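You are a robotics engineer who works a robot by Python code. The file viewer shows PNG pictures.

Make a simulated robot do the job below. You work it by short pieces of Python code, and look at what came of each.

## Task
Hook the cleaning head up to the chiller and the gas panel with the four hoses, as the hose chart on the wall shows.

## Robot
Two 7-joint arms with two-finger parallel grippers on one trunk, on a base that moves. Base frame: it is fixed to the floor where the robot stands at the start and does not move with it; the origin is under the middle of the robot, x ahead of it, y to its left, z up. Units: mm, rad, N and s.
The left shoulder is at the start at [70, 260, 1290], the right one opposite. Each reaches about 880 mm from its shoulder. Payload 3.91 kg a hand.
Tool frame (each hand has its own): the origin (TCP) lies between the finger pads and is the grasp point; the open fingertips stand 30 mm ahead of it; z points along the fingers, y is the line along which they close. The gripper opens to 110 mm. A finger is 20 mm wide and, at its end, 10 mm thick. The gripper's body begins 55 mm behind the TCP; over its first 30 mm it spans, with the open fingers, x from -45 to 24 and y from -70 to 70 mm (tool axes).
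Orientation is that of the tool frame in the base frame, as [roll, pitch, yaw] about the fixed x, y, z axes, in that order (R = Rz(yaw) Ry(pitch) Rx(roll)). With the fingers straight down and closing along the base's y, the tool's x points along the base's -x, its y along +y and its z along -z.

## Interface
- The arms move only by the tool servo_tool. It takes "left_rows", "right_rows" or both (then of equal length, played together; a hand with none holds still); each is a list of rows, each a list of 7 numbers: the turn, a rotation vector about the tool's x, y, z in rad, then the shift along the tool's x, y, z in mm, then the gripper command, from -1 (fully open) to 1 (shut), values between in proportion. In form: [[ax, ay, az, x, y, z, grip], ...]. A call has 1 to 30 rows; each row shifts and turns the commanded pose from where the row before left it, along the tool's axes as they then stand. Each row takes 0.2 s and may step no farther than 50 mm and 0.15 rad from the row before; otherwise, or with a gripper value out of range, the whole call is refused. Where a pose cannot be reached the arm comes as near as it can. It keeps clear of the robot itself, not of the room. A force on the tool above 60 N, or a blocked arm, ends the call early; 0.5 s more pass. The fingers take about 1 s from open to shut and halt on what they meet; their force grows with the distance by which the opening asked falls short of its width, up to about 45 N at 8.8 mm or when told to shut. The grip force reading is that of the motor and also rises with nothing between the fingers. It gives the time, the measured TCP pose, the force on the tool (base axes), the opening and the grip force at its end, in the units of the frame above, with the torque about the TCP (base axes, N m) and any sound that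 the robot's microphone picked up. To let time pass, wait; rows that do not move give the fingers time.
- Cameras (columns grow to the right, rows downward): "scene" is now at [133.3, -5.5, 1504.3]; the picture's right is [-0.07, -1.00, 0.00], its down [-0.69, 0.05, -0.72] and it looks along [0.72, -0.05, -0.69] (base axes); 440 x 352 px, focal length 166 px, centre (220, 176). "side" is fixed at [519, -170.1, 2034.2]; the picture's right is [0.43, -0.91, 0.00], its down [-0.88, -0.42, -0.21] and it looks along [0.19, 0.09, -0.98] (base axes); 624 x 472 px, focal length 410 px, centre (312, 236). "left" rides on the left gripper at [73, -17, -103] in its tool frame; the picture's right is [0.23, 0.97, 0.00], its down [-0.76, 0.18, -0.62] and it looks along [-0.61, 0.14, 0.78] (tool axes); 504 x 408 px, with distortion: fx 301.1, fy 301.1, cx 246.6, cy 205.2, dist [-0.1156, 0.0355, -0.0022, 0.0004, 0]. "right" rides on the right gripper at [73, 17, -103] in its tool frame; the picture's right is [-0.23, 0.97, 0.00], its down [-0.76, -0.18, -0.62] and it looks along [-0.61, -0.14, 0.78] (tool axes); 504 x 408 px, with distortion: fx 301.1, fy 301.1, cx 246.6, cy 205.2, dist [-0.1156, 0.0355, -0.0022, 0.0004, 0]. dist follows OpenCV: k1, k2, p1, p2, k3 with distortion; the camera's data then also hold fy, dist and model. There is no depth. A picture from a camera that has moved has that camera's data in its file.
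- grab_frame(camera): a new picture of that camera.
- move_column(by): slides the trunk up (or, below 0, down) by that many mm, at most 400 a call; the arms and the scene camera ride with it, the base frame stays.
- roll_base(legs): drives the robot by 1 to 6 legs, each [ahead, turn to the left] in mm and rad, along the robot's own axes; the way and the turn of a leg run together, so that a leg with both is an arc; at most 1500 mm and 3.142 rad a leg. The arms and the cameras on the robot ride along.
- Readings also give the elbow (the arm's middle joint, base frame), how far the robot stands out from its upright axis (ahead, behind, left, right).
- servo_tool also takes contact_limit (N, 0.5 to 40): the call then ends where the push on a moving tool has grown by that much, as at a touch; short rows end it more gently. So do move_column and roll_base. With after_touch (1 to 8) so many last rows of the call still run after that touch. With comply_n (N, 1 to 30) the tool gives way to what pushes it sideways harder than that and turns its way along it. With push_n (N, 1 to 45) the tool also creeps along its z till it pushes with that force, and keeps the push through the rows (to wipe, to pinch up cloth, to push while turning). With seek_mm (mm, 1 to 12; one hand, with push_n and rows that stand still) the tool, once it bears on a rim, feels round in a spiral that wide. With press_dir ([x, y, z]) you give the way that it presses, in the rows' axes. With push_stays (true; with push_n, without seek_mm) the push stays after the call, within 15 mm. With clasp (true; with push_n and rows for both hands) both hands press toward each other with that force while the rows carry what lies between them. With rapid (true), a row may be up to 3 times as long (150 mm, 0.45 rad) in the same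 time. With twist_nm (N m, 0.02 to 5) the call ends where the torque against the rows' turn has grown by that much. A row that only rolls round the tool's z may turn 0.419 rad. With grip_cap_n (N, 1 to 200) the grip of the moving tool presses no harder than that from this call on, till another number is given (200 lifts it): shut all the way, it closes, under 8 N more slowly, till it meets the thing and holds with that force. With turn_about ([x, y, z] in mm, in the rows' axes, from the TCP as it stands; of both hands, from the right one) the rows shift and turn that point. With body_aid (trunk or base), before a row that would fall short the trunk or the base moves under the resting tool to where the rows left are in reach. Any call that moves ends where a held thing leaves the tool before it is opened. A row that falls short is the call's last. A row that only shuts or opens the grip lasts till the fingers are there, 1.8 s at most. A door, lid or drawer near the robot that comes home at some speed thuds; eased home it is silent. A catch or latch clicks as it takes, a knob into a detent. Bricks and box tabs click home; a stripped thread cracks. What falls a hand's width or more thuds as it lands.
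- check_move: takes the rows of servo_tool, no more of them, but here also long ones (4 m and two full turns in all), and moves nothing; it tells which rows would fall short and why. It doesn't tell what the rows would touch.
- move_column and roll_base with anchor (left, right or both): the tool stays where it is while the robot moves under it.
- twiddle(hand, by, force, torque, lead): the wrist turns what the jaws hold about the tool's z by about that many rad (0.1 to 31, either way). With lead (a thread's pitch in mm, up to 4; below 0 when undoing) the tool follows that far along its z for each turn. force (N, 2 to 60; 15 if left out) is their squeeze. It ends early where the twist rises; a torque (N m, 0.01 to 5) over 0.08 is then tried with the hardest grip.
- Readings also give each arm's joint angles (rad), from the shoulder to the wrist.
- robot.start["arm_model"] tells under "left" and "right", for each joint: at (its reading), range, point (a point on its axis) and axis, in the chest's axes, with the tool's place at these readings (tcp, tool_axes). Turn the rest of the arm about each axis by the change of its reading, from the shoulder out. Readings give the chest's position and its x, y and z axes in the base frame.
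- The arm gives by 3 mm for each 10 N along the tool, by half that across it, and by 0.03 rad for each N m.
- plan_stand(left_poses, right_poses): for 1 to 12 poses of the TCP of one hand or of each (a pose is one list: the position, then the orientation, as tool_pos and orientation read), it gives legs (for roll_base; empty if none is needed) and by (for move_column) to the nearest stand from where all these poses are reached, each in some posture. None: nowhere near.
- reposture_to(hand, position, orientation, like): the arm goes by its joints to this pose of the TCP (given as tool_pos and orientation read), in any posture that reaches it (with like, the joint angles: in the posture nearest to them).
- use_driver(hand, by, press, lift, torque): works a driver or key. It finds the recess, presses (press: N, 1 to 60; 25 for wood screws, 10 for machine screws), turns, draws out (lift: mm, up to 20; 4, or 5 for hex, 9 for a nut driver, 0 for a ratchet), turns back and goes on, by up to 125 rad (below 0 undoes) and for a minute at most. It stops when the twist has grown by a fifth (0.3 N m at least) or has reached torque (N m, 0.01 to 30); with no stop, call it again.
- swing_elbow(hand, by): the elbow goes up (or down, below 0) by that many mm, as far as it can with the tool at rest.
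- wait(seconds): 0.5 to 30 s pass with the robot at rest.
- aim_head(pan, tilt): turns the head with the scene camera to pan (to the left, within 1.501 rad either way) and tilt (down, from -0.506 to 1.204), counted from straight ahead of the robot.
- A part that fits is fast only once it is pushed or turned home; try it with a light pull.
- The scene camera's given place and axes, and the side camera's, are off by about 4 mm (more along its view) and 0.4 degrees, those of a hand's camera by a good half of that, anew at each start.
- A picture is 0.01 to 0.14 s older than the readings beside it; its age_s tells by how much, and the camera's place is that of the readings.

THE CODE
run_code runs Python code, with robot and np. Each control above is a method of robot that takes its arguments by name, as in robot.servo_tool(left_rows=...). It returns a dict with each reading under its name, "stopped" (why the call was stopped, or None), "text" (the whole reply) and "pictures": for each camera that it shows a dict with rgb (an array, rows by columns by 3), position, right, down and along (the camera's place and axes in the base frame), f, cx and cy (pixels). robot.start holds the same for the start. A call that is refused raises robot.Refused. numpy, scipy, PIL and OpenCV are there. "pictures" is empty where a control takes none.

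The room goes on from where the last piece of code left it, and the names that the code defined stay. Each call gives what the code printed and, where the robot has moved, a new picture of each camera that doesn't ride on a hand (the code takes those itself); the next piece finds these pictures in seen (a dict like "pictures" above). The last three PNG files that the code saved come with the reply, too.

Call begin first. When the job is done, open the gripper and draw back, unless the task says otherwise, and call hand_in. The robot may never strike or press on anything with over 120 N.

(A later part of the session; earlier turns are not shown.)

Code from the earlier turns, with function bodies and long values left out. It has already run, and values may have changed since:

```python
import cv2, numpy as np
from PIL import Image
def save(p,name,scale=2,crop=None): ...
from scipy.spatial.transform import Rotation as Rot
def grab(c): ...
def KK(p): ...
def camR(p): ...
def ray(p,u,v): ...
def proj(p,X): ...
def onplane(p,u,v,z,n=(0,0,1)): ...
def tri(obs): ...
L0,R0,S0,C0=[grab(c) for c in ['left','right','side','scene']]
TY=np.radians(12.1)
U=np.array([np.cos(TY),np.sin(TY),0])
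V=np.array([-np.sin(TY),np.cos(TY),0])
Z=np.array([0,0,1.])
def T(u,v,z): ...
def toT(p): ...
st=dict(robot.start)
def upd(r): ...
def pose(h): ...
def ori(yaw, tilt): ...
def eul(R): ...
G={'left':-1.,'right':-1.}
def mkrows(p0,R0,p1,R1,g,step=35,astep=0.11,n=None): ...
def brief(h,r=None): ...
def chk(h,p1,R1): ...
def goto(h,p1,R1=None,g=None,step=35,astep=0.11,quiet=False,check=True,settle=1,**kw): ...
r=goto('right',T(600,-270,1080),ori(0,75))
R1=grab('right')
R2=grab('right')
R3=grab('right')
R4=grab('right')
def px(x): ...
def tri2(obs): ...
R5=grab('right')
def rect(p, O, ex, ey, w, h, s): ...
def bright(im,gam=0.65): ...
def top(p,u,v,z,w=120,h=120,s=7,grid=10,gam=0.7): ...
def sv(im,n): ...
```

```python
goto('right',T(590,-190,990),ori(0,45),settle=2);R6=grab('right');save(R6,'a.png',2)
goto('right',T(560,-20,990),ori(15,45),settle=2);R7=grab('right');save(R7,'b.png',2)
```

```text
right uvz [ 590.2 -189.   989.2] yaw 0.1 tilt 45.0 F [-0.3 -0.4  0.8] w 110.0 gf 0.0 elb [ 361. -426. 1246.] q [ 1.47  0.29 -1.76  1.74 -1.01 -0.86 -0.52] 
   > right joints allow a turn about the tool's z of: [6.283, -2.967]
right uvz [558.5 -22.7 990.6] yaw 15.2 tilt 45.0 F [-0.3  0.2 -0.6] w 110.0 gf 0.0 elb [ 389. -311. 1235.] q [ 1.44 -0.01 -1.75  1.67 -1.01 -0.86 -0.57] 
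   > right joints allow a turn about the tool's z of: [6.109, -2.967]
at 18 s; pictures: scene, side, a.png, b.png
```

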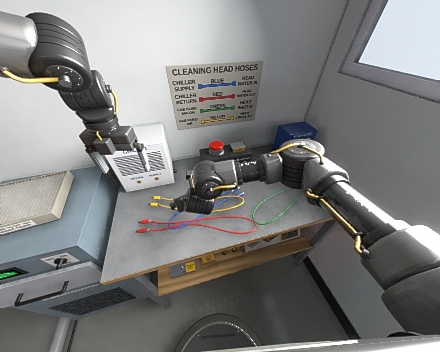

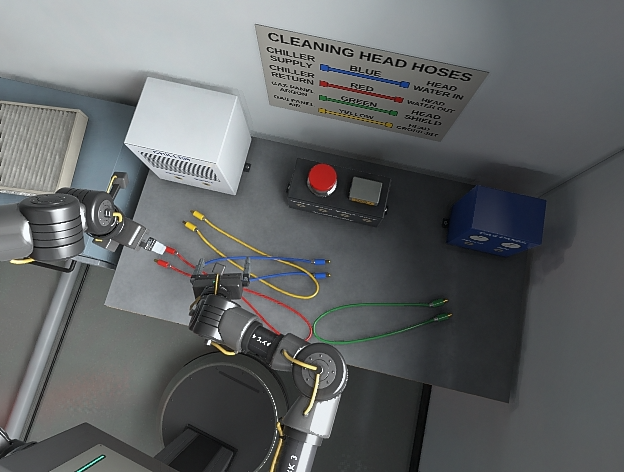

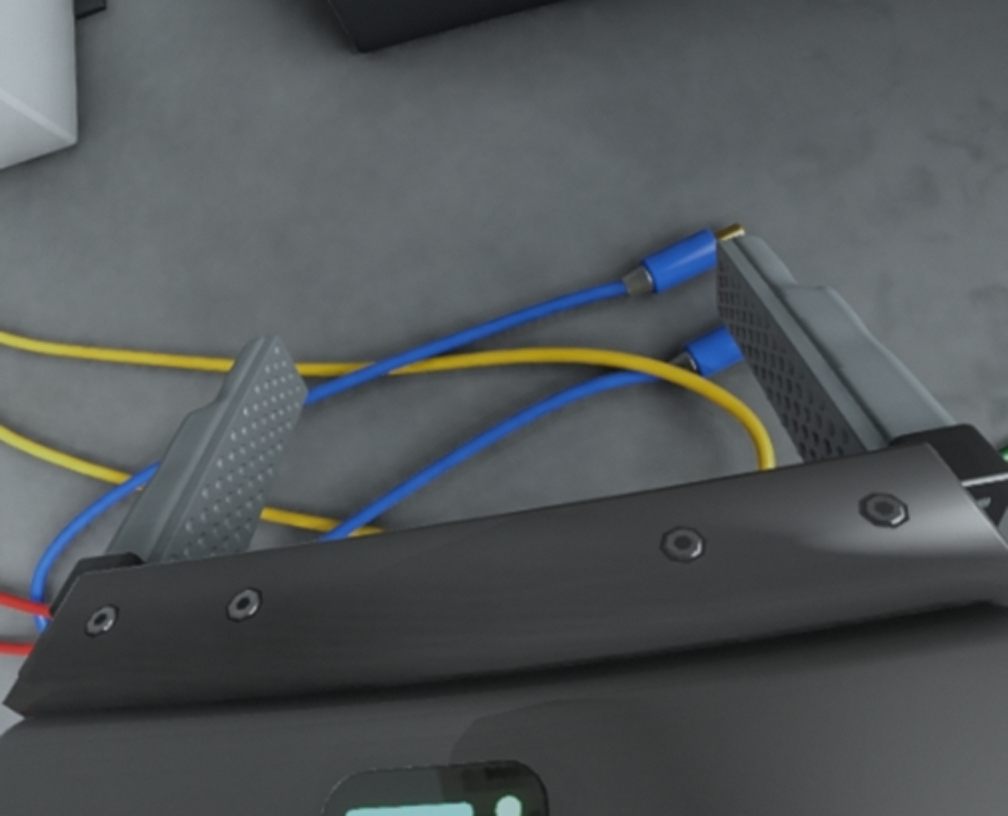

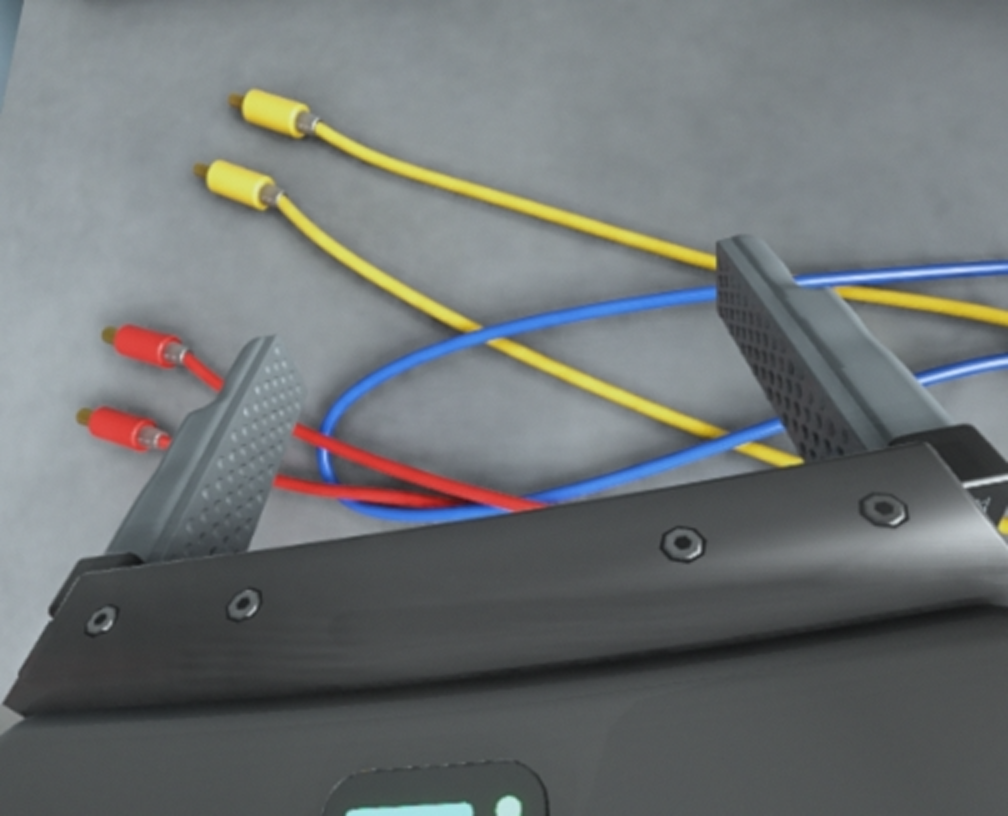

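```python
goto('right',T(450,-200,1090),ori(0,30))
goto('left',T(450,200,1130),ori(-12,30))
def base():
    x,y,hd=st['robot x, y, heading']; p=toT([x,y,0]); return p[0],p[1],hd-TY
print(base(),st['stands out'])
u0,v0,h0=base()
a=np.arctan2(-120-v0,90-u0);d=np.hypot(-120-v0,90-u0)
r=upd(robot.roll_base(legs=[[0,float(a-h0)],[float(d),0],[0,float(-a)]]))
print(base(),st['stands out']);brief('right',r);brief('left')
```

```text
right uvz [ 449.6 -199.1 1088.1] yaw -0.0 tilt 29.8 F [0.1 0.4 1.1] w 110.0 gf 0.1 elb [ 340. -408. 1426.] q [ 1.97  0.25 -1.94  2.27 -1.23 -0.38  0.21] 
   > right joints allow a turn about the tool's z of: [2.793, -3.142]
Traceback (most recent call last):
  File "code10", line 3, in <module>
    goto('left',T(450,200,1130),ori(-12,30))
    ~~~~^^^^^^^^^^^^^^^^^^^^^^^^^^^^^^^^^^^^
  File "code5", line 9, in goto
    if 'every row is in reach' not in t: raise RuntimeError(t)
                                         ^^^^^^^^^^^^^^^^^^^^^
RuntimeError: left hand would fall short: row 4, 5 (row 4: joint 4 at its end (1 is at the shoulder); short by 6.0 mm and 0.017 rad; the last pose is in reach with the trunk moved by -200.0 mm; with body_aid the robot looks for a place from which the rows are in reach)
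at 20 s; pictures: scene, side
```

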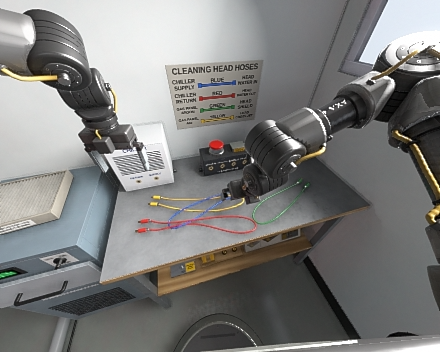

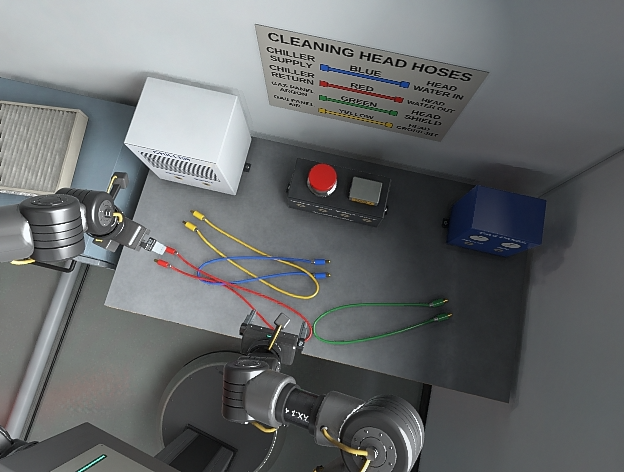

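```python
goto('left',T(540,180,1130),ori(-12,20))
def base():
    x,y,hd=st['robot x, y, heading']; p=toT([x,y,0]); return p[0],p[1],hd-TY
print(base(),st['stands out'])
u0,v0,h0=base()
a=np.arctan2(-120-v0,90-u0);d=np.hypot(-120-v0,90-u0)
r=upd(robot.roll_base(legs=[[0,float(a-h0)],[float(d),0],[0,float(-a)]]))
print(base(),st['stands out']);brief('right',r);brief('left')
```

```text
left uvz [ 542.8  179.2 1129.5] yaw -12.2 tilt 20.0 F [ 0.4 -0.1 -0.1] w 109.9 gf 0.0 elb [ 413.  416. 1463.] q [ 2.24  0.73 -2.19  2.24 -1.11 -0.05 -0.14] 
   > left joints allow a turn about the tool's z of: [2.793, -3.142]
(np.float64(2.2349705460304627), np.float64(-0.07004754368496548), np.float64(-0.21118483949131386)) [548.0, 284.0, 572.0, 403.0]
(np.float64(93.76011019546877), np.float64(-121.75894930613337), np.float64(-0.005184839491313875)) [547.0, 284.0, 570.0, 404.0]
right uvz [ 570.5 -223.7 1087.4] yaw 11.9 tilt 30.0 F [0.5 0.5 0.1] w 110.0 gf 0.0 elb [ 511. -450. 1424.] q [ 1.97  0.25 -1.94  2.27 -1.23 -0.38  0.21] 
left uvz [ 582.   164.7 1131.4] yaw 0.3 tilt 20.1 F [ 0.4  0.4 -0.5] w 109.9 gf 0.1 elb [ 406.  369. 1463.] q [ 2.24  0.72 -2.18  2.24 -1.11 -0.05 -0.13]
at 27 s; pictures: scene, side
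```

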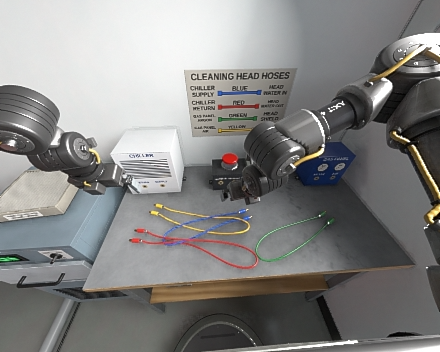

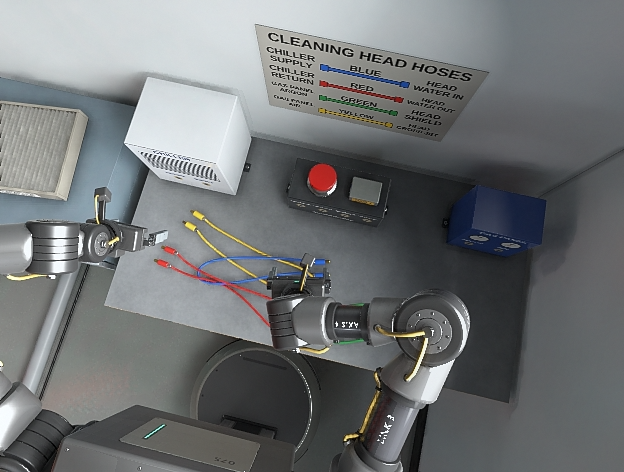

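```python
def gw(w): return float(1-2*w/110.)
goto('right',T(670,-400,930),ori(0,45),g=gw(28))
def rel(h,d,g=None,step=10,settle=2,quiet=False,**kw):
    p0,R0=pose(h); d=T(*d)
    if g is not None: G[h]=g
    rows=mkrows(p0,R0,p0+d,R0,G[h],step) if np.linalg.norm(d)>0 else []
    rows+=[[0,0,0,0,0,0,G[h]]]*settle
    r=upd(robot.servo_tool(**{h+'_rows':rows},**kw))
    if not quiet: brief(h,r)
    return r
rel('right',(0,0,-28))
rel('right',(0,0,-20),step=1,contact_limit=3,settle=0)
r=upd(robot.wait(seconds=0.5));brief('right',r)
R8=grab('right');save(R8,'a.png',2)
goto('left',T(660,-110,1000),ori(-85,85),settle=2);L1=grab('left');save(L1,'b.png',2)
```

```text
right uvz [ 670.4 -398.4  929.7] yaw -0.0 tilt 44.9 F [-0.3  0.3  0.4] w 28.6 gf 0.1 elb [ 454. -621. 1258.] q [ 1.5   0.74 -2.14  1.94 -0.48 -0.93 -0.76] 
   > right joints allow a turn about the tool's z of: [6.283, -2.443]
right uvz [ 669.4 -398.5  903.2] yaw 0.0 tilt 44.9 F [ 0.1 -0.2  0.5] w 28.6 gf 0.1 elb [ 461. -617. 1235.] q [ 1.45  0.73 -2.16  1.9  -0.38 -0.93 -0.82] 
   > right joints allow a turn about the tool's z of: [6.283, -2.443]
right uvz [ 669.3 -400.2  888.4] yaw 0.0 tilt 44.9 F [ 0.3 -0.6  0.8] w 28.6 gf 0.1 elb [ 452. -616. 1227.] q [ 1.42  0.72 -2.17  1.86 -0.32 -0.93 -0.87] STOP stopped in row 17 (right hand): the force on the tool changed by as much as was asked; the commanded pose now lies on the row's line, as far along as the tool got
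   > right joints allow a turn about the tool's z of: [6.283, -2.443]
   > stopped in row 17 (right hand): the force on the tool changed by as much as was asked; the commanded pose now lies on the row's line, as far along as the tool got
right uvz [ 669.7 -398.8  889.6] yaw 0.0 tilt 44.9 F [0.4 0.4 0.6] w 28.6 gf 0.2 elb [ 452. -616. 1227.] q [ 1.42  0.72 -2.17  1.86 -0.32 -0.93 -0.87] 
left uvz [ 660.3 -112.  1000.7] yaw -84.9 tilt 85.1 F [-0.  -0.5  0.7] w 109.9 gf 0.0 elb [ 483.  292. 1162.] q [ 1.21  0.5  -1.92  1.42  0.32  0.53 -1.9 ] 
   > left joints allow a turn about the tool's z of: [1.396, -5.76]
at 39 s; pictures: scene, side, a.png, b.png
```

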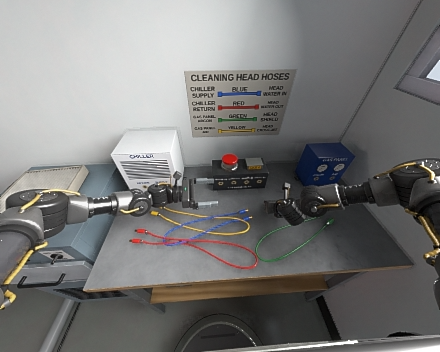

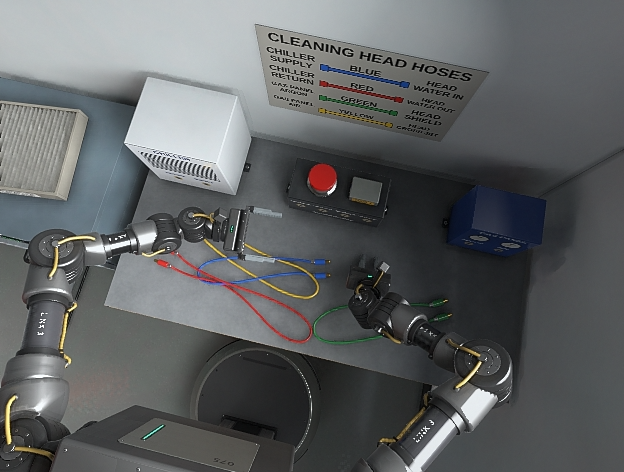

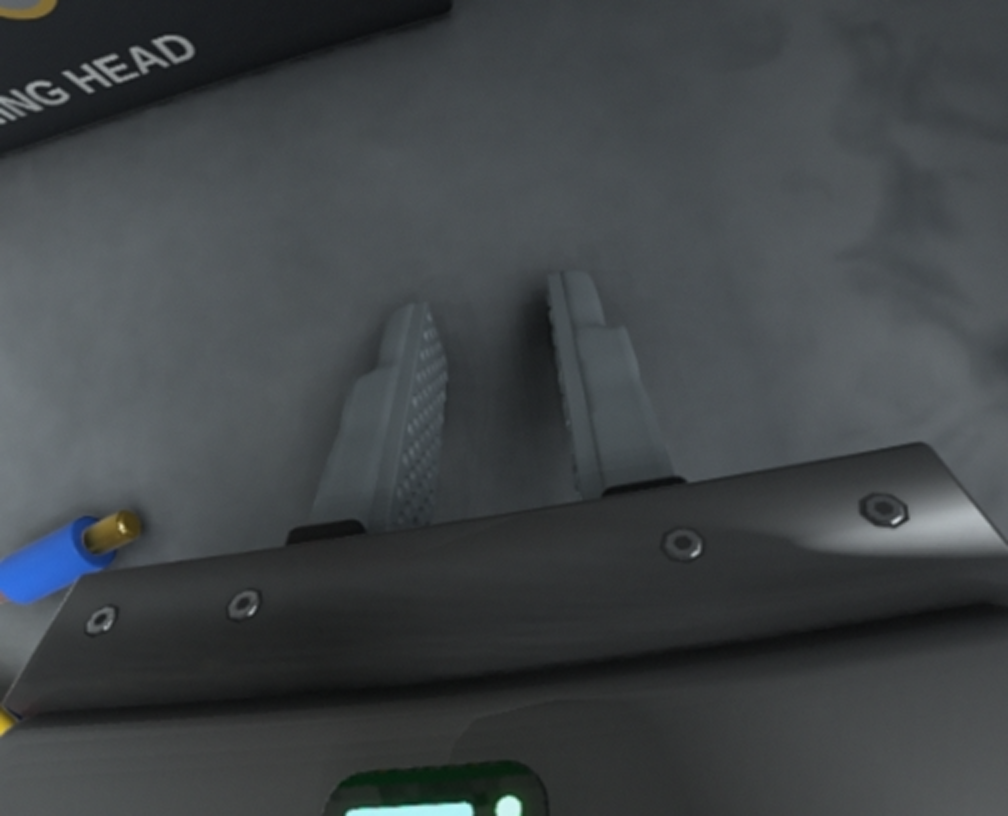

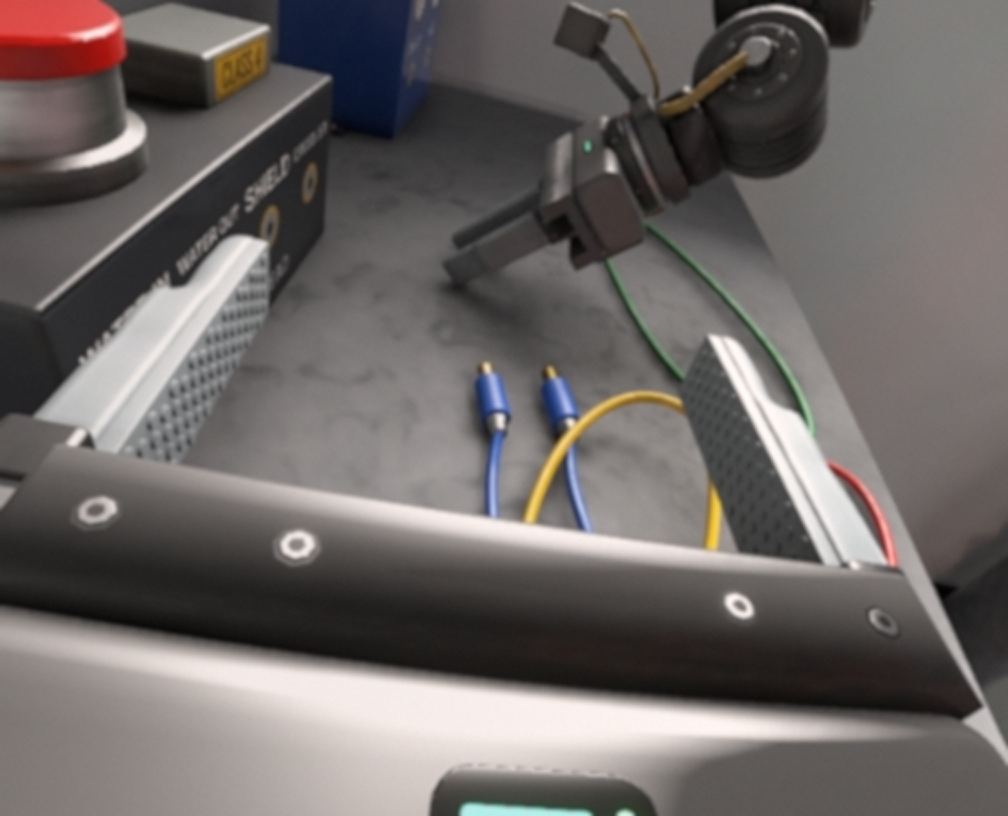

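```python
goto('left',T(600,150,1080),ori(-20,50),quiet=True)
rel('right',(0,0,50),g=-1,quiet=True)
from scipy.optimize import least_squares
from scipy import ndimage as ndi
def shot(h):
    r=upd(robot.wait(seconds=0.5)); r=upd(robot.grab_frame(camera=h)); p=dict(r['pictures'][h])
    p['tp'],p['tR']=pose(h); p['h']=h; p['w']=st[h+'_width']; p['raw']={k:np.array(p[k]) for k in('position','right','down','along')}
    return cal(p)
CAL={'left':np.zeros(6),'right':np.zeros(6)}
def cal(p,c=None):
    c=CAL[p['h']] if c is None else c
    q=dict(p);R=p['tR'];dR=R@Rot.from_rotvec(c[3:]).as_matrix()@R.T
    q['position']=p['raw']['position']+R@c[:3]
    for k in('right','down','along'): q[k]=dR@p['raw'][k]
    return q
SOCK=dict(win=[787,-171.5,913],wout=[787,-235,913],shield=[787,-298.7,913],cj=[787,-362.5,913],argon=[787,-655,913],air=[787,-738,913],supply=[787,110,913],ret=[787,192,913])
def findsock(p,S,s=6,w=48):
    im=rect(p,T(*S),-V,-Z,w,w,s).astype(float)
    sc=(im[...,0]-im[...,2])/(im.sum(2)+40); sc=ndi.gaussian_filter(sc,1.5)
    n=int(13*s);yy,xx=np.mgrid[-n:n+1,-n:n+1]/s;rr=np.hypot(xx,yy)
    k=np.exp(-((rr-10.2)/1.2)**2)*(rr<13)
    m=cv2.matchTemplate(sc.astype('f4'),k.astype('f4'),cv2.TM_CCOEFF_NORMED)
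    j,i=np.unravel_index(m.argmax(),m.shape)
    dv=-(i+n-im.shape[1]/2)/s;dz=-(j+n-im.shape[0]/2)/s
    X=T(S[0],S[1]+dv,S[2]+dz)
    vis=im.astype('u1').copy();cv2.circle(vis,(int(i+n),int(j+n)),int(10.2*s),(0,255,0),1)
    return X,float(m.max()),bright(vis)
views=[]
def rolled(R,a): return R@Rot.from_rotvec([0,0,np.radians(a)]).as_matrix()
for P,R in [((700,-300,980),ori(0,70)),((700,-380,1000),ori(30,80)),((700,-180,1000),ori(-25,80)),((690,-270,1040),rolled(ori(0,70),35)),((690,-270,1040),rolled(ori(0,70),-35)),((720,-330,935),ori(0,50)),((720,-205,935),ori(0,50)),((720,-270,1040),ori(0,50))]:
    try: goto('right',T(*P),R,quiet=True)
    except RuntimeError as e: print(e);continue
    views.append(shot('right'))
tiles=[]
for p in views:
    row=[]
    for k in['win','wout','shield','cj']:
        X,m,vis=findsock(p,SOCK[k]);print(k,toT(X).round(1),round(m,2),end=' | ');row.append(cv2.resize(vis,(160,160)))
    print();tiles.append(np.vstack(row))
sv(np.hstack(tiles),'a.png')
```

```text
right hand would fall short: row 1, 2, 3, 4, 5, 6 (row 1: joint 3 at its end (1 is at the shoulder); short by 12.0 mm and 0.087 rad; another posture of the arm reaches the last pose; with body_aid the robot looks for a place from which the rows are in reach)
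win [ 787.  -170.7  912.7] 0.68 | wout [ 787.  -235.2  912. ] 0.72 | shield [ 787.  -299.2  912.2] 0.74 | cj [ 787.  -363.3  912.2] 0.74 | 
win [ 787.  -172.2  914. ] 0.73 | wout [ 787.  -235.8  914.2] 0.71 | shield [ 787.  -299.5  914.2] 0.68 | cj [ 787.  -363.3  914.3] 0.65 | 
win [ 787.  -170.8  913.3] 0.63 | wout [ 787.  -234.5  913.2] 0.67 | shield [ 787.  -298.2  913.2] 0.71 | cj [ 787.  -362.2  913.2] 0.73 | 
win [ 787.  -172.3  913.2] 0.68 | wout [ 787.  -236.   913.3] 0.67 | shield [ 787.  -299.5  913.5] 0.66 | cj [ 787.  -363.   913.8] 0.63 | 
win [ 787.  -169.8  909.3] 0.51 | wout [ 787.  -233.7  910.3] 0.74 | shield [ 787.  -298.   910.5] 0.77 | cj [ 787.  -362.5  910.7] 0.79 | 
win [ 787.  -171.3  911.5] 0.77 | wout [ 787.  -235.5  911.5] 0.8 | shield [ 787.  -299.7  911.3] 0.79 | cj [ 787.  -360.   912.5] 0.16 | 
win [ 787.  -171.8  914.2] 0.61 | wout [ 787.  -235.2  914. ] 0.62 | shield [ 787.  -298.7  914.2] 0.63 | cj [ 787.  -361.2  914.2] 0.31 |
at 60 s; pictures: scene, side, a.png
```

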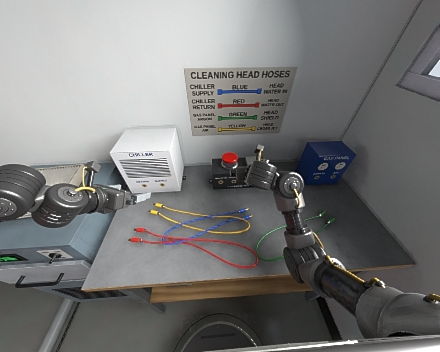

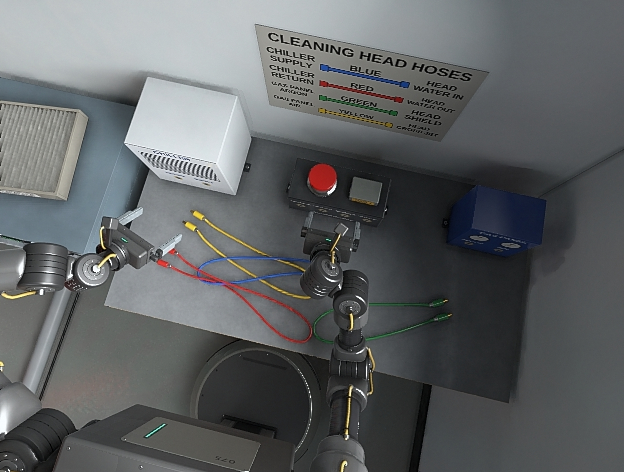

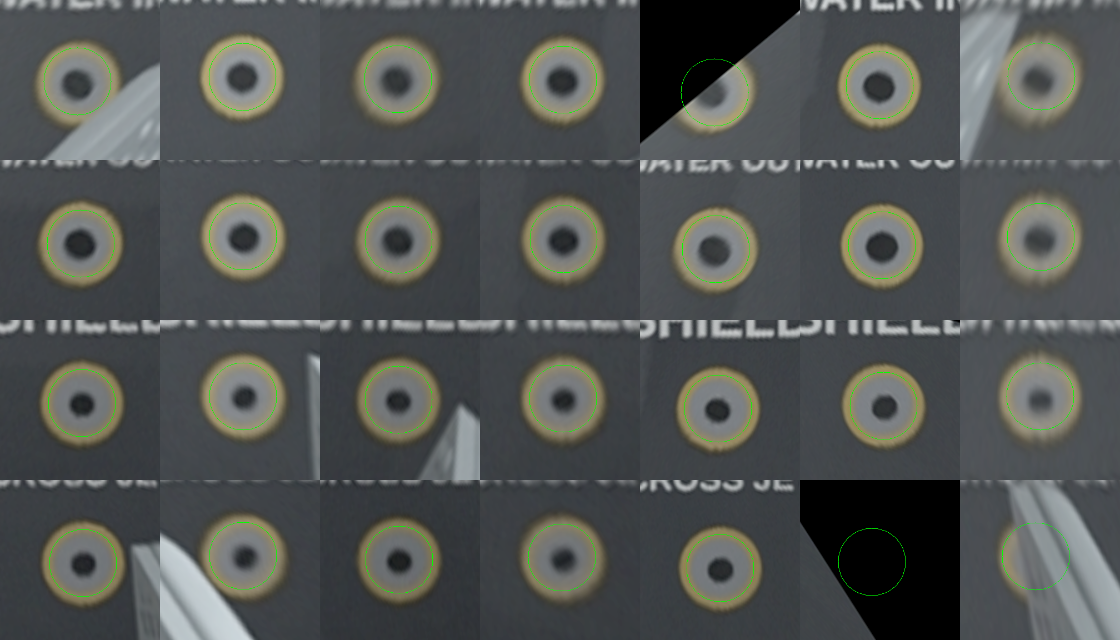

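```python
def collect(views,keys,thr=0.6):
    obs=[]
    for i,p in enumerate(views):
        for k in keys:
            X,m,_=findsock(p,SOCK[k])
            if m>thr: obs.append((i,k,proj(p,X)[0]))
    return obs
def bundle(views,obs,keys,sp=0.5,sr=0.002):
    nv=len(views);nk=len(keys)
    def res(x):
        C={'left':x[:6],'right':x[6:12]};S=x[12:12+3*nk].reshape(-1,3);E=x[12+3*nk:].reshape(-1,6)
        qs=[cal(p,C[p['h']]+E[i]) for i,p in enumerate(views)]
        r=[(proj(qs[i],T(*S[keys.index(k)]))[0]-uv)/0.3 for i,k,uv in obs]
        return np.concatenate(r+[x[:3]/1.5,x[3:6]/0.003,x[6:9]/1.5,x[9:12]/0.003,(E[:,:3]/sp).ravel(),(E[:,3:]/sr).ravel(),(S-np.array([SOCK[k] for k in keys])).ravel()/20])
    x0=np.concatenate([np.zeros(12),np.ravel([SOCK[k] for k in keys]),np.zeros(6*nv)])
    s=least_squares(res,x0,x_scale='jac');cov=np.linalg.inv(s.jac.T@s.jac);sd=np.sqrt(np.diag(cov));x=s.x
    print('rms px',np.sqrt(np.mean(s.fun[:2*len(obs)]**2))*.3)
    print('left',x[:6],sd[:6]);print('right',x[6:12],sd[6:12])
    for j,k in enumerate(keys): print(k,x[12+3*j:15+3*j].round(1),sd[12+3*j:15+3*j].round(1))
    print('view errs',np.std(x[12+3*nk:].reshape(-1,6),0))
    return x
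keys=['win','wout','shield','cj']
obs=collect(views,keys)
x=bundle(views,obs,keys)
# finger corners as the right camera sees them
p=views[0];im=cv2.resize(bright(p['rgb']),None,fx=2,fy=2,interpolation=cv2.INTER_CUBIC)
for c,col in[(np.zeros(6),(255,0,0)),(x[6:12],(0,255,0))]:
    q=cal(p,c)
    for sy in(-1,1):
        pts=[p['tp']+p['tR']@np.array([a,sy*p['w']/2,b]) for a,b in[(10,-20),(10,30),(-10,30),(-10,-20)]]
        cv2.polylines(im,[((proj(q,pts)+.5)*2-.5).round().astype('i4')],False,col,1)
sv(im,'a.png')
```

```text
rms px 0.09666049015547461
left [0. 0. 0. 0. 0. 0.] [1.5   1.5   1.5   0.003 0.003 0.003]
right [ 0.849  0.18  -1.241 -0.    -0.002  0.001] [0.806 0.846 0.966 0.002 0.002 0.002]
win [ 785.5 -171.7  914.3] [1.  0.8 0.9]
wout [ 785.8 -235.4  913.7] [1.  0.8 0.8]
shield [ 785.6 -299.1  913.9] [1.  0.8 0.8]
cj [ 785.5 -362.9  914. ] [1.1 0.9 1.1]
view errs [0.255 0.194 0.267 0.    0.001 0.001]
at 60 s; pictures: a.png
```

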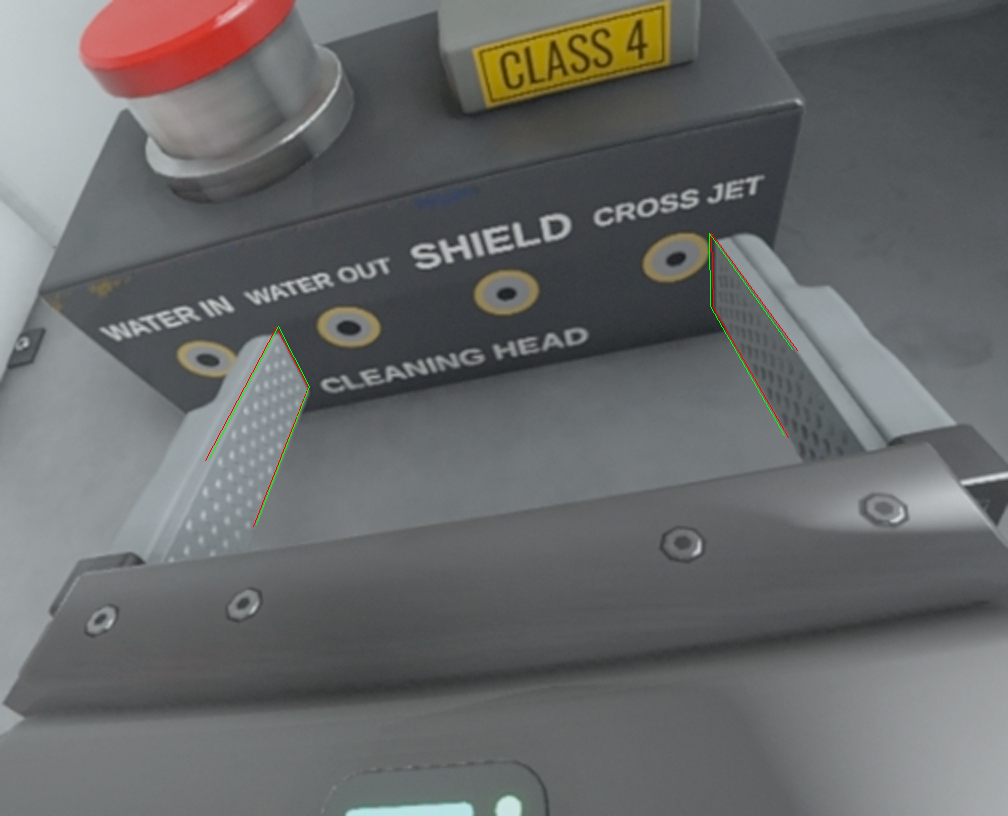

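```python
CAL['right']=x[6:12].copy()
for j,k in enumerate(keys): SOCK[k]=list(x[12+3*j:15+3*j])
brief('right')
goto('right',T(680,-450,1010),ori(0,55))
for P,R in [((700,-620,990),ori(-15,75)),((700,-690,990),ori(0,70)),((720,-690,935),ori(0,50))]:
    try: goto('right',T(*P),R)
    except RuntimeError as e: print(e);continue
    views.append(shot('right'))
keys=['win','wout','shield','cj','argon','air']
obs=collect(views,keys);print([(i,k) for i,k,_ in obs if k in('argon','air')])
x=bundle(views,obs,keys,0.35,0.0012)
goto('right',T(600,-595,945),ori(-61,45),g=gw(40))
P1=shot('right');save(P1,'a.png');sv(top(P1,595,-610,868.3),'b.png')
```

```text
right uvz [ 716.7 -272.2 1040.7] yaw 0.2 tilt 50.3 F [-0.4 -0.2 -0.1] w 109.7 gf 0.0 elb [ 387. -390.  981.] q [ 0.56  0.04 -0.2   1.9  -0.99 -1.6  -1.96] 
right uvz [ 681.6 -438.4 1012.3] yaw -0.2 tilt 54.8 F [-0.9 -0.1  0.3] w 109.7 gf 0.0 elb [ 354. -316.  966.] q [ 0.48 -0.23  0.74  2.04 -1.35 -1.41 -2.56] 
   > right hand out of reach, approached as far as the arm can: row 6 (row 6: the arm would meet the robot's body; short by 10.0 mm and 0.0 rad)
   > right joints allow a turn about the tool's z of: [0.0, -1.571]
right uvz [ 700.9 -622.9  989.5] yaw -15.2 tilt 74.8 F [ 0.8  0.1 -0.1] w 109.7 gf 0.1 elb [ 232. -533.  945.] q [ 0.12  0.39  0.24  1.8  -0.16 -0.68 -2.72] 
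   > right joints allow a turn about the tool's z of: [6.283, -0.873]
right uvz [ 699.1 -687.5  990.4] yaw 0.1 tilt 70.0 F [-0.  -0.6  0.6] w 109.7 gf 0.0 elb [ 233. -627. 1004.] q [ 0.15  0.68  0.33  1.57 -0.67 -0.38 -2.4 ] 
   > right joints allow a turn about the tool's z of: [6.283, -1.047]
right uvz [ 721.2 -690.4  934.4] yaw 0.1 tilt 50.2 F [-0.7  0.2 -0.9] w 109.7 gf 0.0 elb [ 291. -641. 1040.] q [ 0.38  0.73  0.14  1.32 -0.88 -0.56 -2.31] 
   > right joints allow a turn about the tool's z of: [6.283, -1.222]
[(7, 'argon'), (8, 'argon'), (8, 'air'), (9, 'argon'), (9, 'air')]
rms px 0.11821805137040359
left [0. 0. 0. 0. 0. 0.] [1.5   1.5   1.5   0.003 0.003 0.003]
right [ 1.218  0.286 -1.292 -0.    -0.002  0.002] [0.615 0.704 0.751 0.002 0.002 0.002]
win [ 785.7 -171.5  914.5] [0.8 0.6 0.7]
wout [ 785.9 -235.4  914. ] [0.7 0.6 0.6]
shield [ 785.8 -299.1  914. ] [0.7 0.6 0.6]
cj [ 785.5 -362.9  914.2] [0.8 0.6 0.8]
argon [ 786.1 -654.4  913.4] [1.  0.7 1.1]
air [ 786.5 -738.7  912.6] [1.9 0.8 2.5]
view errs [0.229 0.221 0.172 0.    0.001 0.   ]
right uvz [ 598.3 -594.7  945.1] yaw -61.0 tilt 44.7 F [-0.6 -0.6  0.3] w 40.0 gf 0.0 elb [ 264. -596.  989.] q [ 0.24  0.61 -0.19  1.96 -0.38 -1.83 -1.57] 
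   > right joints allow a turn about the tool's z of: [1.047, -1.571]
at 71 s; pictures: scene, side, a.png, b.png
```

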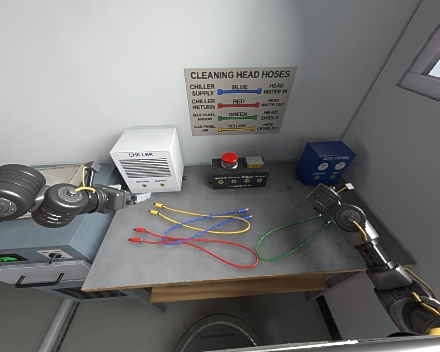

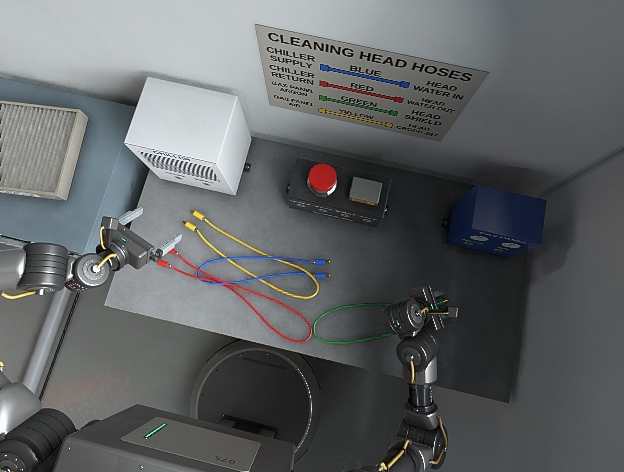

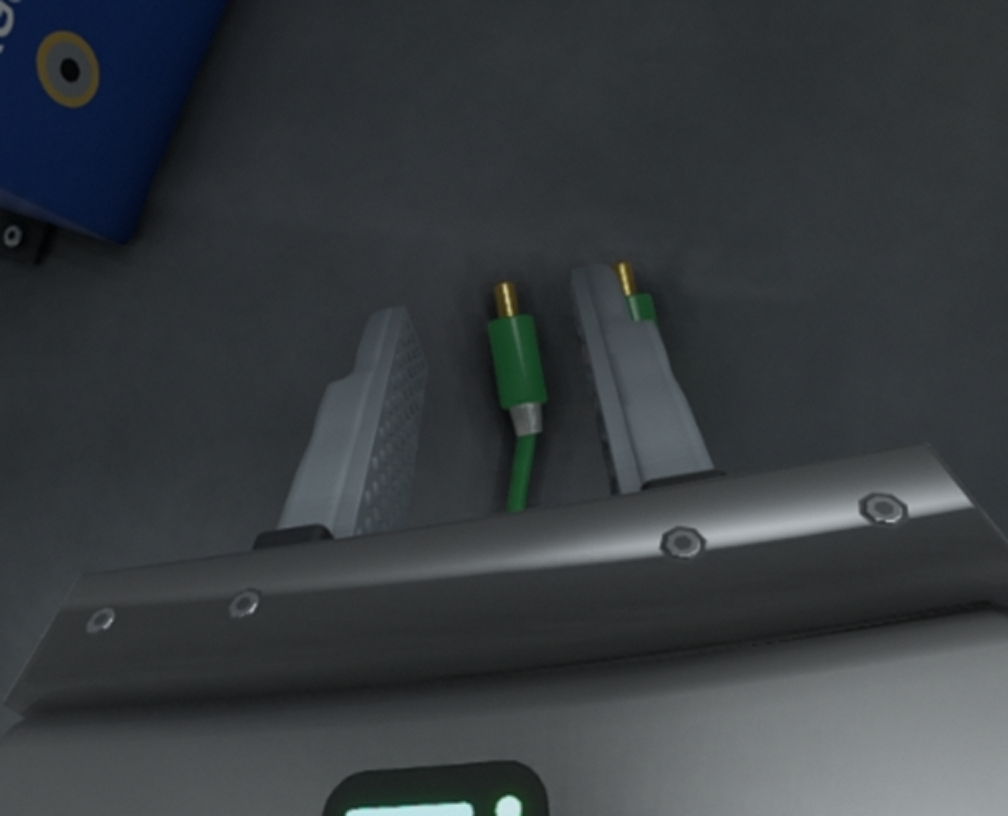

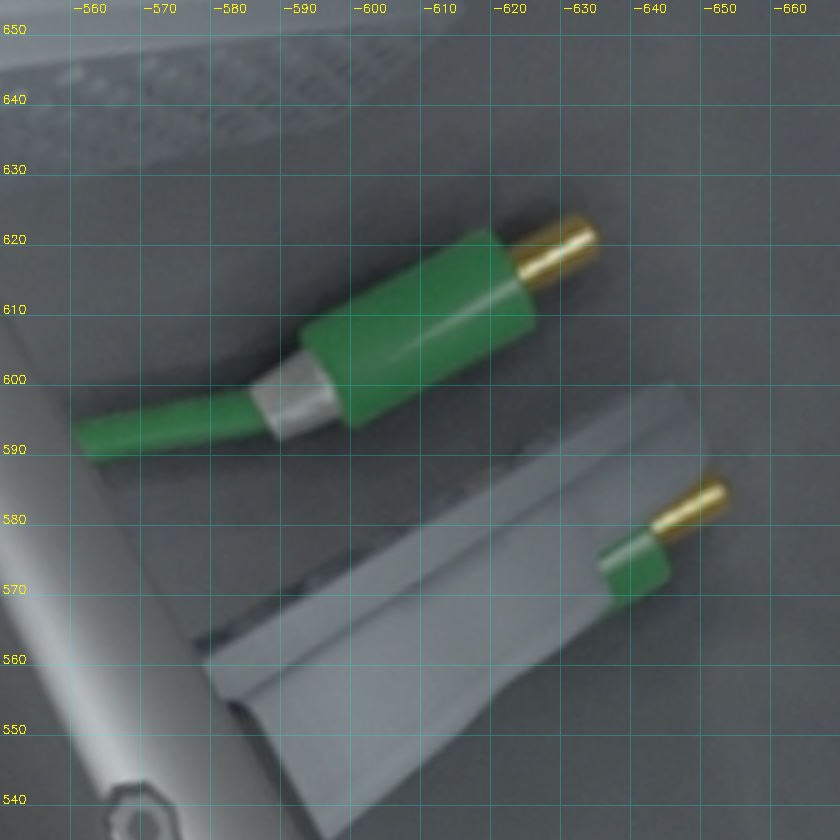

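```python
CAL['right']=x[6:12].copy()
for j,k in enumerate(keys): SOCK[k]=list(x[12+3*j:15+3*j])
r=upd(robot.swing_elbow(hand='right',by=280));brief('right',r)
```

```text
right uvz [ 598.7 -594.4  945.3] yaw -60.8 tilt 44.9 F [-0.7 -0.6 -0.6] w 40.0 gf 0.0 elb [ 373. -668. 1146.] q [ 1.03  0.92 -1.78  1.89  1.44 -1.97 -2.25] 
   > right hand out of reach, approached as far as the arm can: row 1
at 73 s; pictures: scene, side
```

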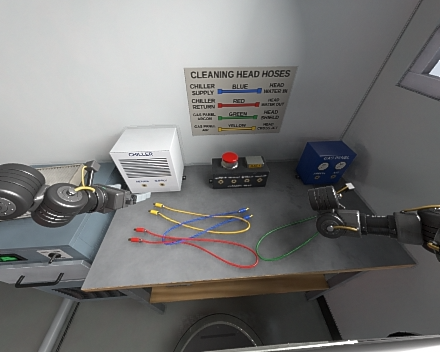

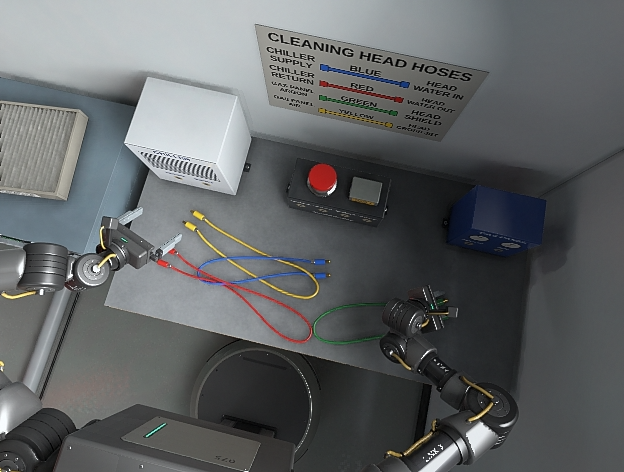

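```python
AM=robot.start['arm_model']
def fk(h,q):
    m=AM[h];Rr=np.eye(3);t=np.zeros(3);pts=[]
    for i in range(7):
        a=np.array(m['axis'][i]);a=a/np.linalg.norm(a);p=np.array(m['point'][i]);pts.append(Rr@p+t)
        Ri=cv2.Rodrigues(a*(q[i]-m['at'][i]))[0]
        t=Rr@(p-Ri@p)+t;Rr=Rr@Ri
    return Rr@np.array(m['tcp'])+t,Rr@np.array(m['tool_axes']).T,np.array(pts)
def chest(b=None):
    if b is None: return np.array(st['chest position']),np.array(st['chest axes']).T
    u,v,hd,z=b;Rc=Rot.from_euler('z',TY+np.radians(hd)).as_matrix();return T(u,v,z),Rc
c,Rc=chest();p,R,pts=fk('right',st['right_joint angles']);print(toT(c),toT(c+Rc@p),toT(pose('right')[0]));print(toT(c+pts@Rc.T))
def iks(h,P,R,b=None,n=25,q0=None,show=4,ez=1080):
    c,Rc=chest(b);Pt=Rc.T@(P-c);Rt=Rc.T@R;rg=np.array(AM[h]['range']);mid=rg.mean(1);hf=(rg[:,1]-rg[:,0])/2
    out=[];rs=np.random.RandomState(0)
    for k in range(n):
        s0=mid+hf*rs.uniform(-.8,.8,7) if (q0 is None or k) else np.clip(q0,rg[:,0]+.01,rg[:,1]-.01)
        def f(q):
            p,Rq,pts=fk(h,q);el=(c+Rc@pts[3])[2]
            return np.concatenate([p-Pt,300*cv2.Rodrigues(Rq.T@Rt)[0][:,0],0.7*((q-mid)/hf)**4,[0.01*max(0,ez-el)]])
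        s=least_squares(f,s0,bounds=(rg[:,0],rg[:,1]),max_nfev=80)
        if np.linalg.norm(s.fun[:6])<1 and not any(np.abs(s.x-o[1]).max()<.25 for o in out):
            out.append(((hf-abs(s.x-mid)).min(),s.x,toT(c+Rc@fk(h,s.x)[2][3])))
    out.sort(key=lambda o:-o[0])
    for o in out[:show]: print('   m %.2f'%o[0],o[1].round(2),'elb',o[2].round(0))
    if not out: print('   none')
    return out
for nm,P,R in [('g1',(598,-592,890),ori(-61,45)),('g2',(563,-610,890),ori(-61,45)),('shield',(751,-299,935),ori(0,45)),('argon',(751,-654,935),ori(0,45)),('air',(751,-738,935),ori(0,45))]:
    print(nm);iks('right',T(*P),R,n=12)
```

```text
[  90.533 -122.499 1284.2  ] [ 598.499 -594.311  945.823] [ 598.703 -594.405  945.3  ]
[[ 160.022 -310.409 1284.303]
 [ 159.902 -382.806 1284.317]
 [ 218.843 -473.115 1248.817]
 [ 373.603 -665.373 1147.981]
 [ 479.637 -495.061 1027.259]
 [ 533.108 -477.213 1080.396]
 [ 552.042 -511.098 1041.433]]
g1
   m 0.30 [ 0.26  0.73 -0.48  1.86 -0.15 -1.7  -1.49] elb [ 262. -625. 1010.]
   m 0.28 [ 0.45  0.84 -0.96  1.84  0.69 -1.72 -1.95] elb [ 293. -649. 1048.]
   m 0.00 [ 1.52 -0.4   2.38  1.86 -0.05 -0.4   1.54] elb [ 515. -255. 1244.]
   m 0.00 [ 0.54 -0.4   0.7   1.8   1.07 -0.62  2.15] elb [ 365. -254.  992.]
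g2
   m 0.31 [ 0.27  0.9  -0.76  1.94  0.46 -1.7  -1.8 ] elb [ 247. -665. 1046.]
   m 0.29 [ 0.39  0.94 -1.    1.93  0.78 -1.72 -1.95] elb [ 268. -672. 1064.]
   m 0.06 [ 1.53 -0.34  2.44  1.95 -0.11 -0.53  1.52] elb [ 522. -276. 1246.]
   m 0.00 [ 0.51 -0.4   0.76  1.91  1.05 -0.7   2.08] elb [ 354. -255.  984.]
shield
   m 0.71 [ 0.73  0.4  -0.76  1.62 -0.75 -1.2  -1.62] elb [ 414. -511. 1034.]
   m 0.63 [ 0.86  0.46 -0.95  1.61 -0.84 -1.13 -1.36] elb [ 437. -528. 1069.]
   m 0.63 [ 1.46  0.44 -1.94  1.62 -0.75 -0.82 -0.6 ] elb [ 511. -519. 1235.]
   m 0.00 [ 0.47 -0.4   0.06  1.61  0.86 -1.09  2.15] elb [ 345. -237.  987.]
argon
   m 0.96 [ 1.04  1.08 -1.3   1.34 -0.51 -0.28 -1.56] elb [ 341. -702. 1187.]
   m 0.73 [ 0.68  0.95 -0.6   1.31 -0.73 -0.43 -1.86] elb [ 326. -681. 1119.]
   m 0.64 [ 0.59  0.86 -0.33  1.29 -0.83 -0.52 -2.01] elb [ 325. -663. 1088.]
   m 0.55 [ 0.53  0.73 -0.05  1.27 -0.92 -0.65 -2.19] elb [ 330. -634. 1056.]
air
   m 0.91 [ 0.98  1.07 -1.15  1.06 -0.56 -0.07 -1.76] elb [ 338. -702. 1180.]
   m 0.71 [ 0.75  0.97 -0.59  1.01 -0.76 -0.22 -2.05] elb [ 334. -686. 1136.]
   m 0.61 [ 0.67  0.88 -0.26  0.98 -0.86 -0.36 -2.24] elb [ 337. -669. 1109.]
   m 0.57 [ 0.87  0.17  1.11  1.12 -0.01 -1.31  2.03] elb [ 449. -476. 1057.]
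at 73 s; pictures: none, as the robot has not moved
```

```python
r=upd(robot.swing_elbow(hand='right',by=-70));brief('right',r)
COL=dict(green=np.array([-.5,1,-.5]),red=np.array([1,-.5,-.5]),blue=np.array([-.7,-.3,1]),yellow=np.array([.5,.5,-1]))
ZP=868.3;BL=29.;BR=8.;NL=13.
def cyl(c,d,a,b,r,n=24):
    e1=np.cross(d,Z);e1/=np.linalg.norm(e1);e2=np.cross(d,e1);t=np.linspace(0,2*np.pi,n,endpoint=False)
    ring=r*(np.cos(t)[:,None]*e1+np.sin(t)[:,None]*e2);return np.vstack([c+a*d+ring,c+b*d+ring])
def hull(p,X):
    uv=proj(p,X);return uv[cv2.convexHull(uv.astype('f4'),returnPoints=False)[:,0]]
def sdist(H,pts):
    e=np.roll(H,-1,0)-H;n=np.c_[e[:,1],-e[:,0]];L=np.linalg.norm(n,axis=1);ok=L>1e-6;n=n[ok]/L[ok,None];Hh=H[ok]
    n*=np.sign(((Hh-H.mean(0))*n).sum(1))[:,None]
    return (pts@n.T-(Hh*n).sum(1)).max(1)
def dirv(yaw,pitch=0): a=np.radians(yaw);b=np.radians(pitch);return T(np.cos(a)*np.cos(b),np.sin(a)*np.cos(b),np.sin(b))
def overlay(p,c,d,s=6,half=60,nr=3.1):
    m=proj(p,c+5*d)[0];x0,y0=int(max(0,m[0]-half)),int(max(0,m[1]-half))
    im=cv2.resize(bright(p['rgb'][y0:y0+2*half,x0:x0+2*half]),None,fx=s,fy=s,interpolation=cv2.INTER_CUBIC)
    for X in(cyl(c,d,-BL/2,BL/2,BR),cyl(c,d,BL/2,BL/2+NL,nr)):
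        cv2.polylines(im,[((hull(p,X)-[x0,y0]+.5)*s-.5).round().astype('i4')],True,(255,0,255),1)
    return im
def fitplug(p,col,u,v,yaw,z=ZP):
    im=p['rgb'].astype(float);sc=(im@COL[col])/(im.mean(2)+25)
    def setup(x):
        H=hull(p,cyl(T(x[0],x[1],z),dirv(x[2]),-BL/2,BL/2,BR));lo=np.maximum(H.min(0)-25,0).astype(int);hi=np.minimum(H.max(0)+25,[503,407]).astype(int)
        xx,yy=np.meshgrid(np.arange(lo[0],hi[0]),np.arange(lo[1],hi[1]));return np.c_[xx.ravel(),yy.ravel()].astype(float),sc[yy,xx].ravel()
    x=np.array([u,v,yaw],float);pts,val=setup(x)
    hi=np.percentile(val,95);lo=np.percentile(val,30);val=np.clip((val-lo)/(hi-lo)*1.3-.1,0,1)
    for soft in(5,2,.7):
        f=lambda x:1/(1+np.exp(np.clip(sdist(hull(p,cyl(T(x[0],x[1],z),dirv(x[2]),-BL/2,BL/2,BR)),pts)/soft,-30,30)))-val
        x=least_squares(f,x,diff_step=None,x_scale=[1,1,3]).x
    return x,overlay(p,T(x[0],x[1],z),dirv(x[2]))
P1=shot('right');pl,im=fitplug(P1,'green',608,-610,-61);print(pl);sv(im,'a.png')
OFF=20.5
def graspP(pl,z): a=np.radians(pl[2]);return T(pl[0]-OFF*np.cos(a),pl[1]-OFF*np.sin(a),z)
goto('right',graspP(pl,910),ori(pl[2],45),g=gw(29),step=15,settle=3)
P2=shot('right');pl,im=fitplug(P2,'green',*pl);print(pl);sv(im,'b.png');print(toT(graspP(pl,890)),toT(pose('right')[0]))
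```

```text
right uvz [ 598.2 -594.4  945.5] yaw -60.9 tilt 44.6 F [-0.5  0.7  0.1] w 40.0 gf 0.0 elb [ 311. -667. 1082.] q [ 0.57  0.91 -1.04  1.94  0.79 -1.86 -2.04] 
[ 608.418 -609.928  -61.086]
right uvz [ 598.3 -590.6  910.2] yaw -60.8 tilt 45.4 F [ 0.8 -0.7  1.3] w 28.8 gf 0.1 elb [ 305. -660. 1066.] q [ 0.53  0.88 -1.07  1.87  0.79 -1.78 -1.99] 
   > right joints allow a turn about the tool's z of: [1.222, -1.92]
[ 609.604 -608.61   -60.966]
[ 599.655 -590.687  890.   ] [ 598.186 -590.612  910.2  ]
at 77 s; pictures: scene, side, a.png, b.png
```

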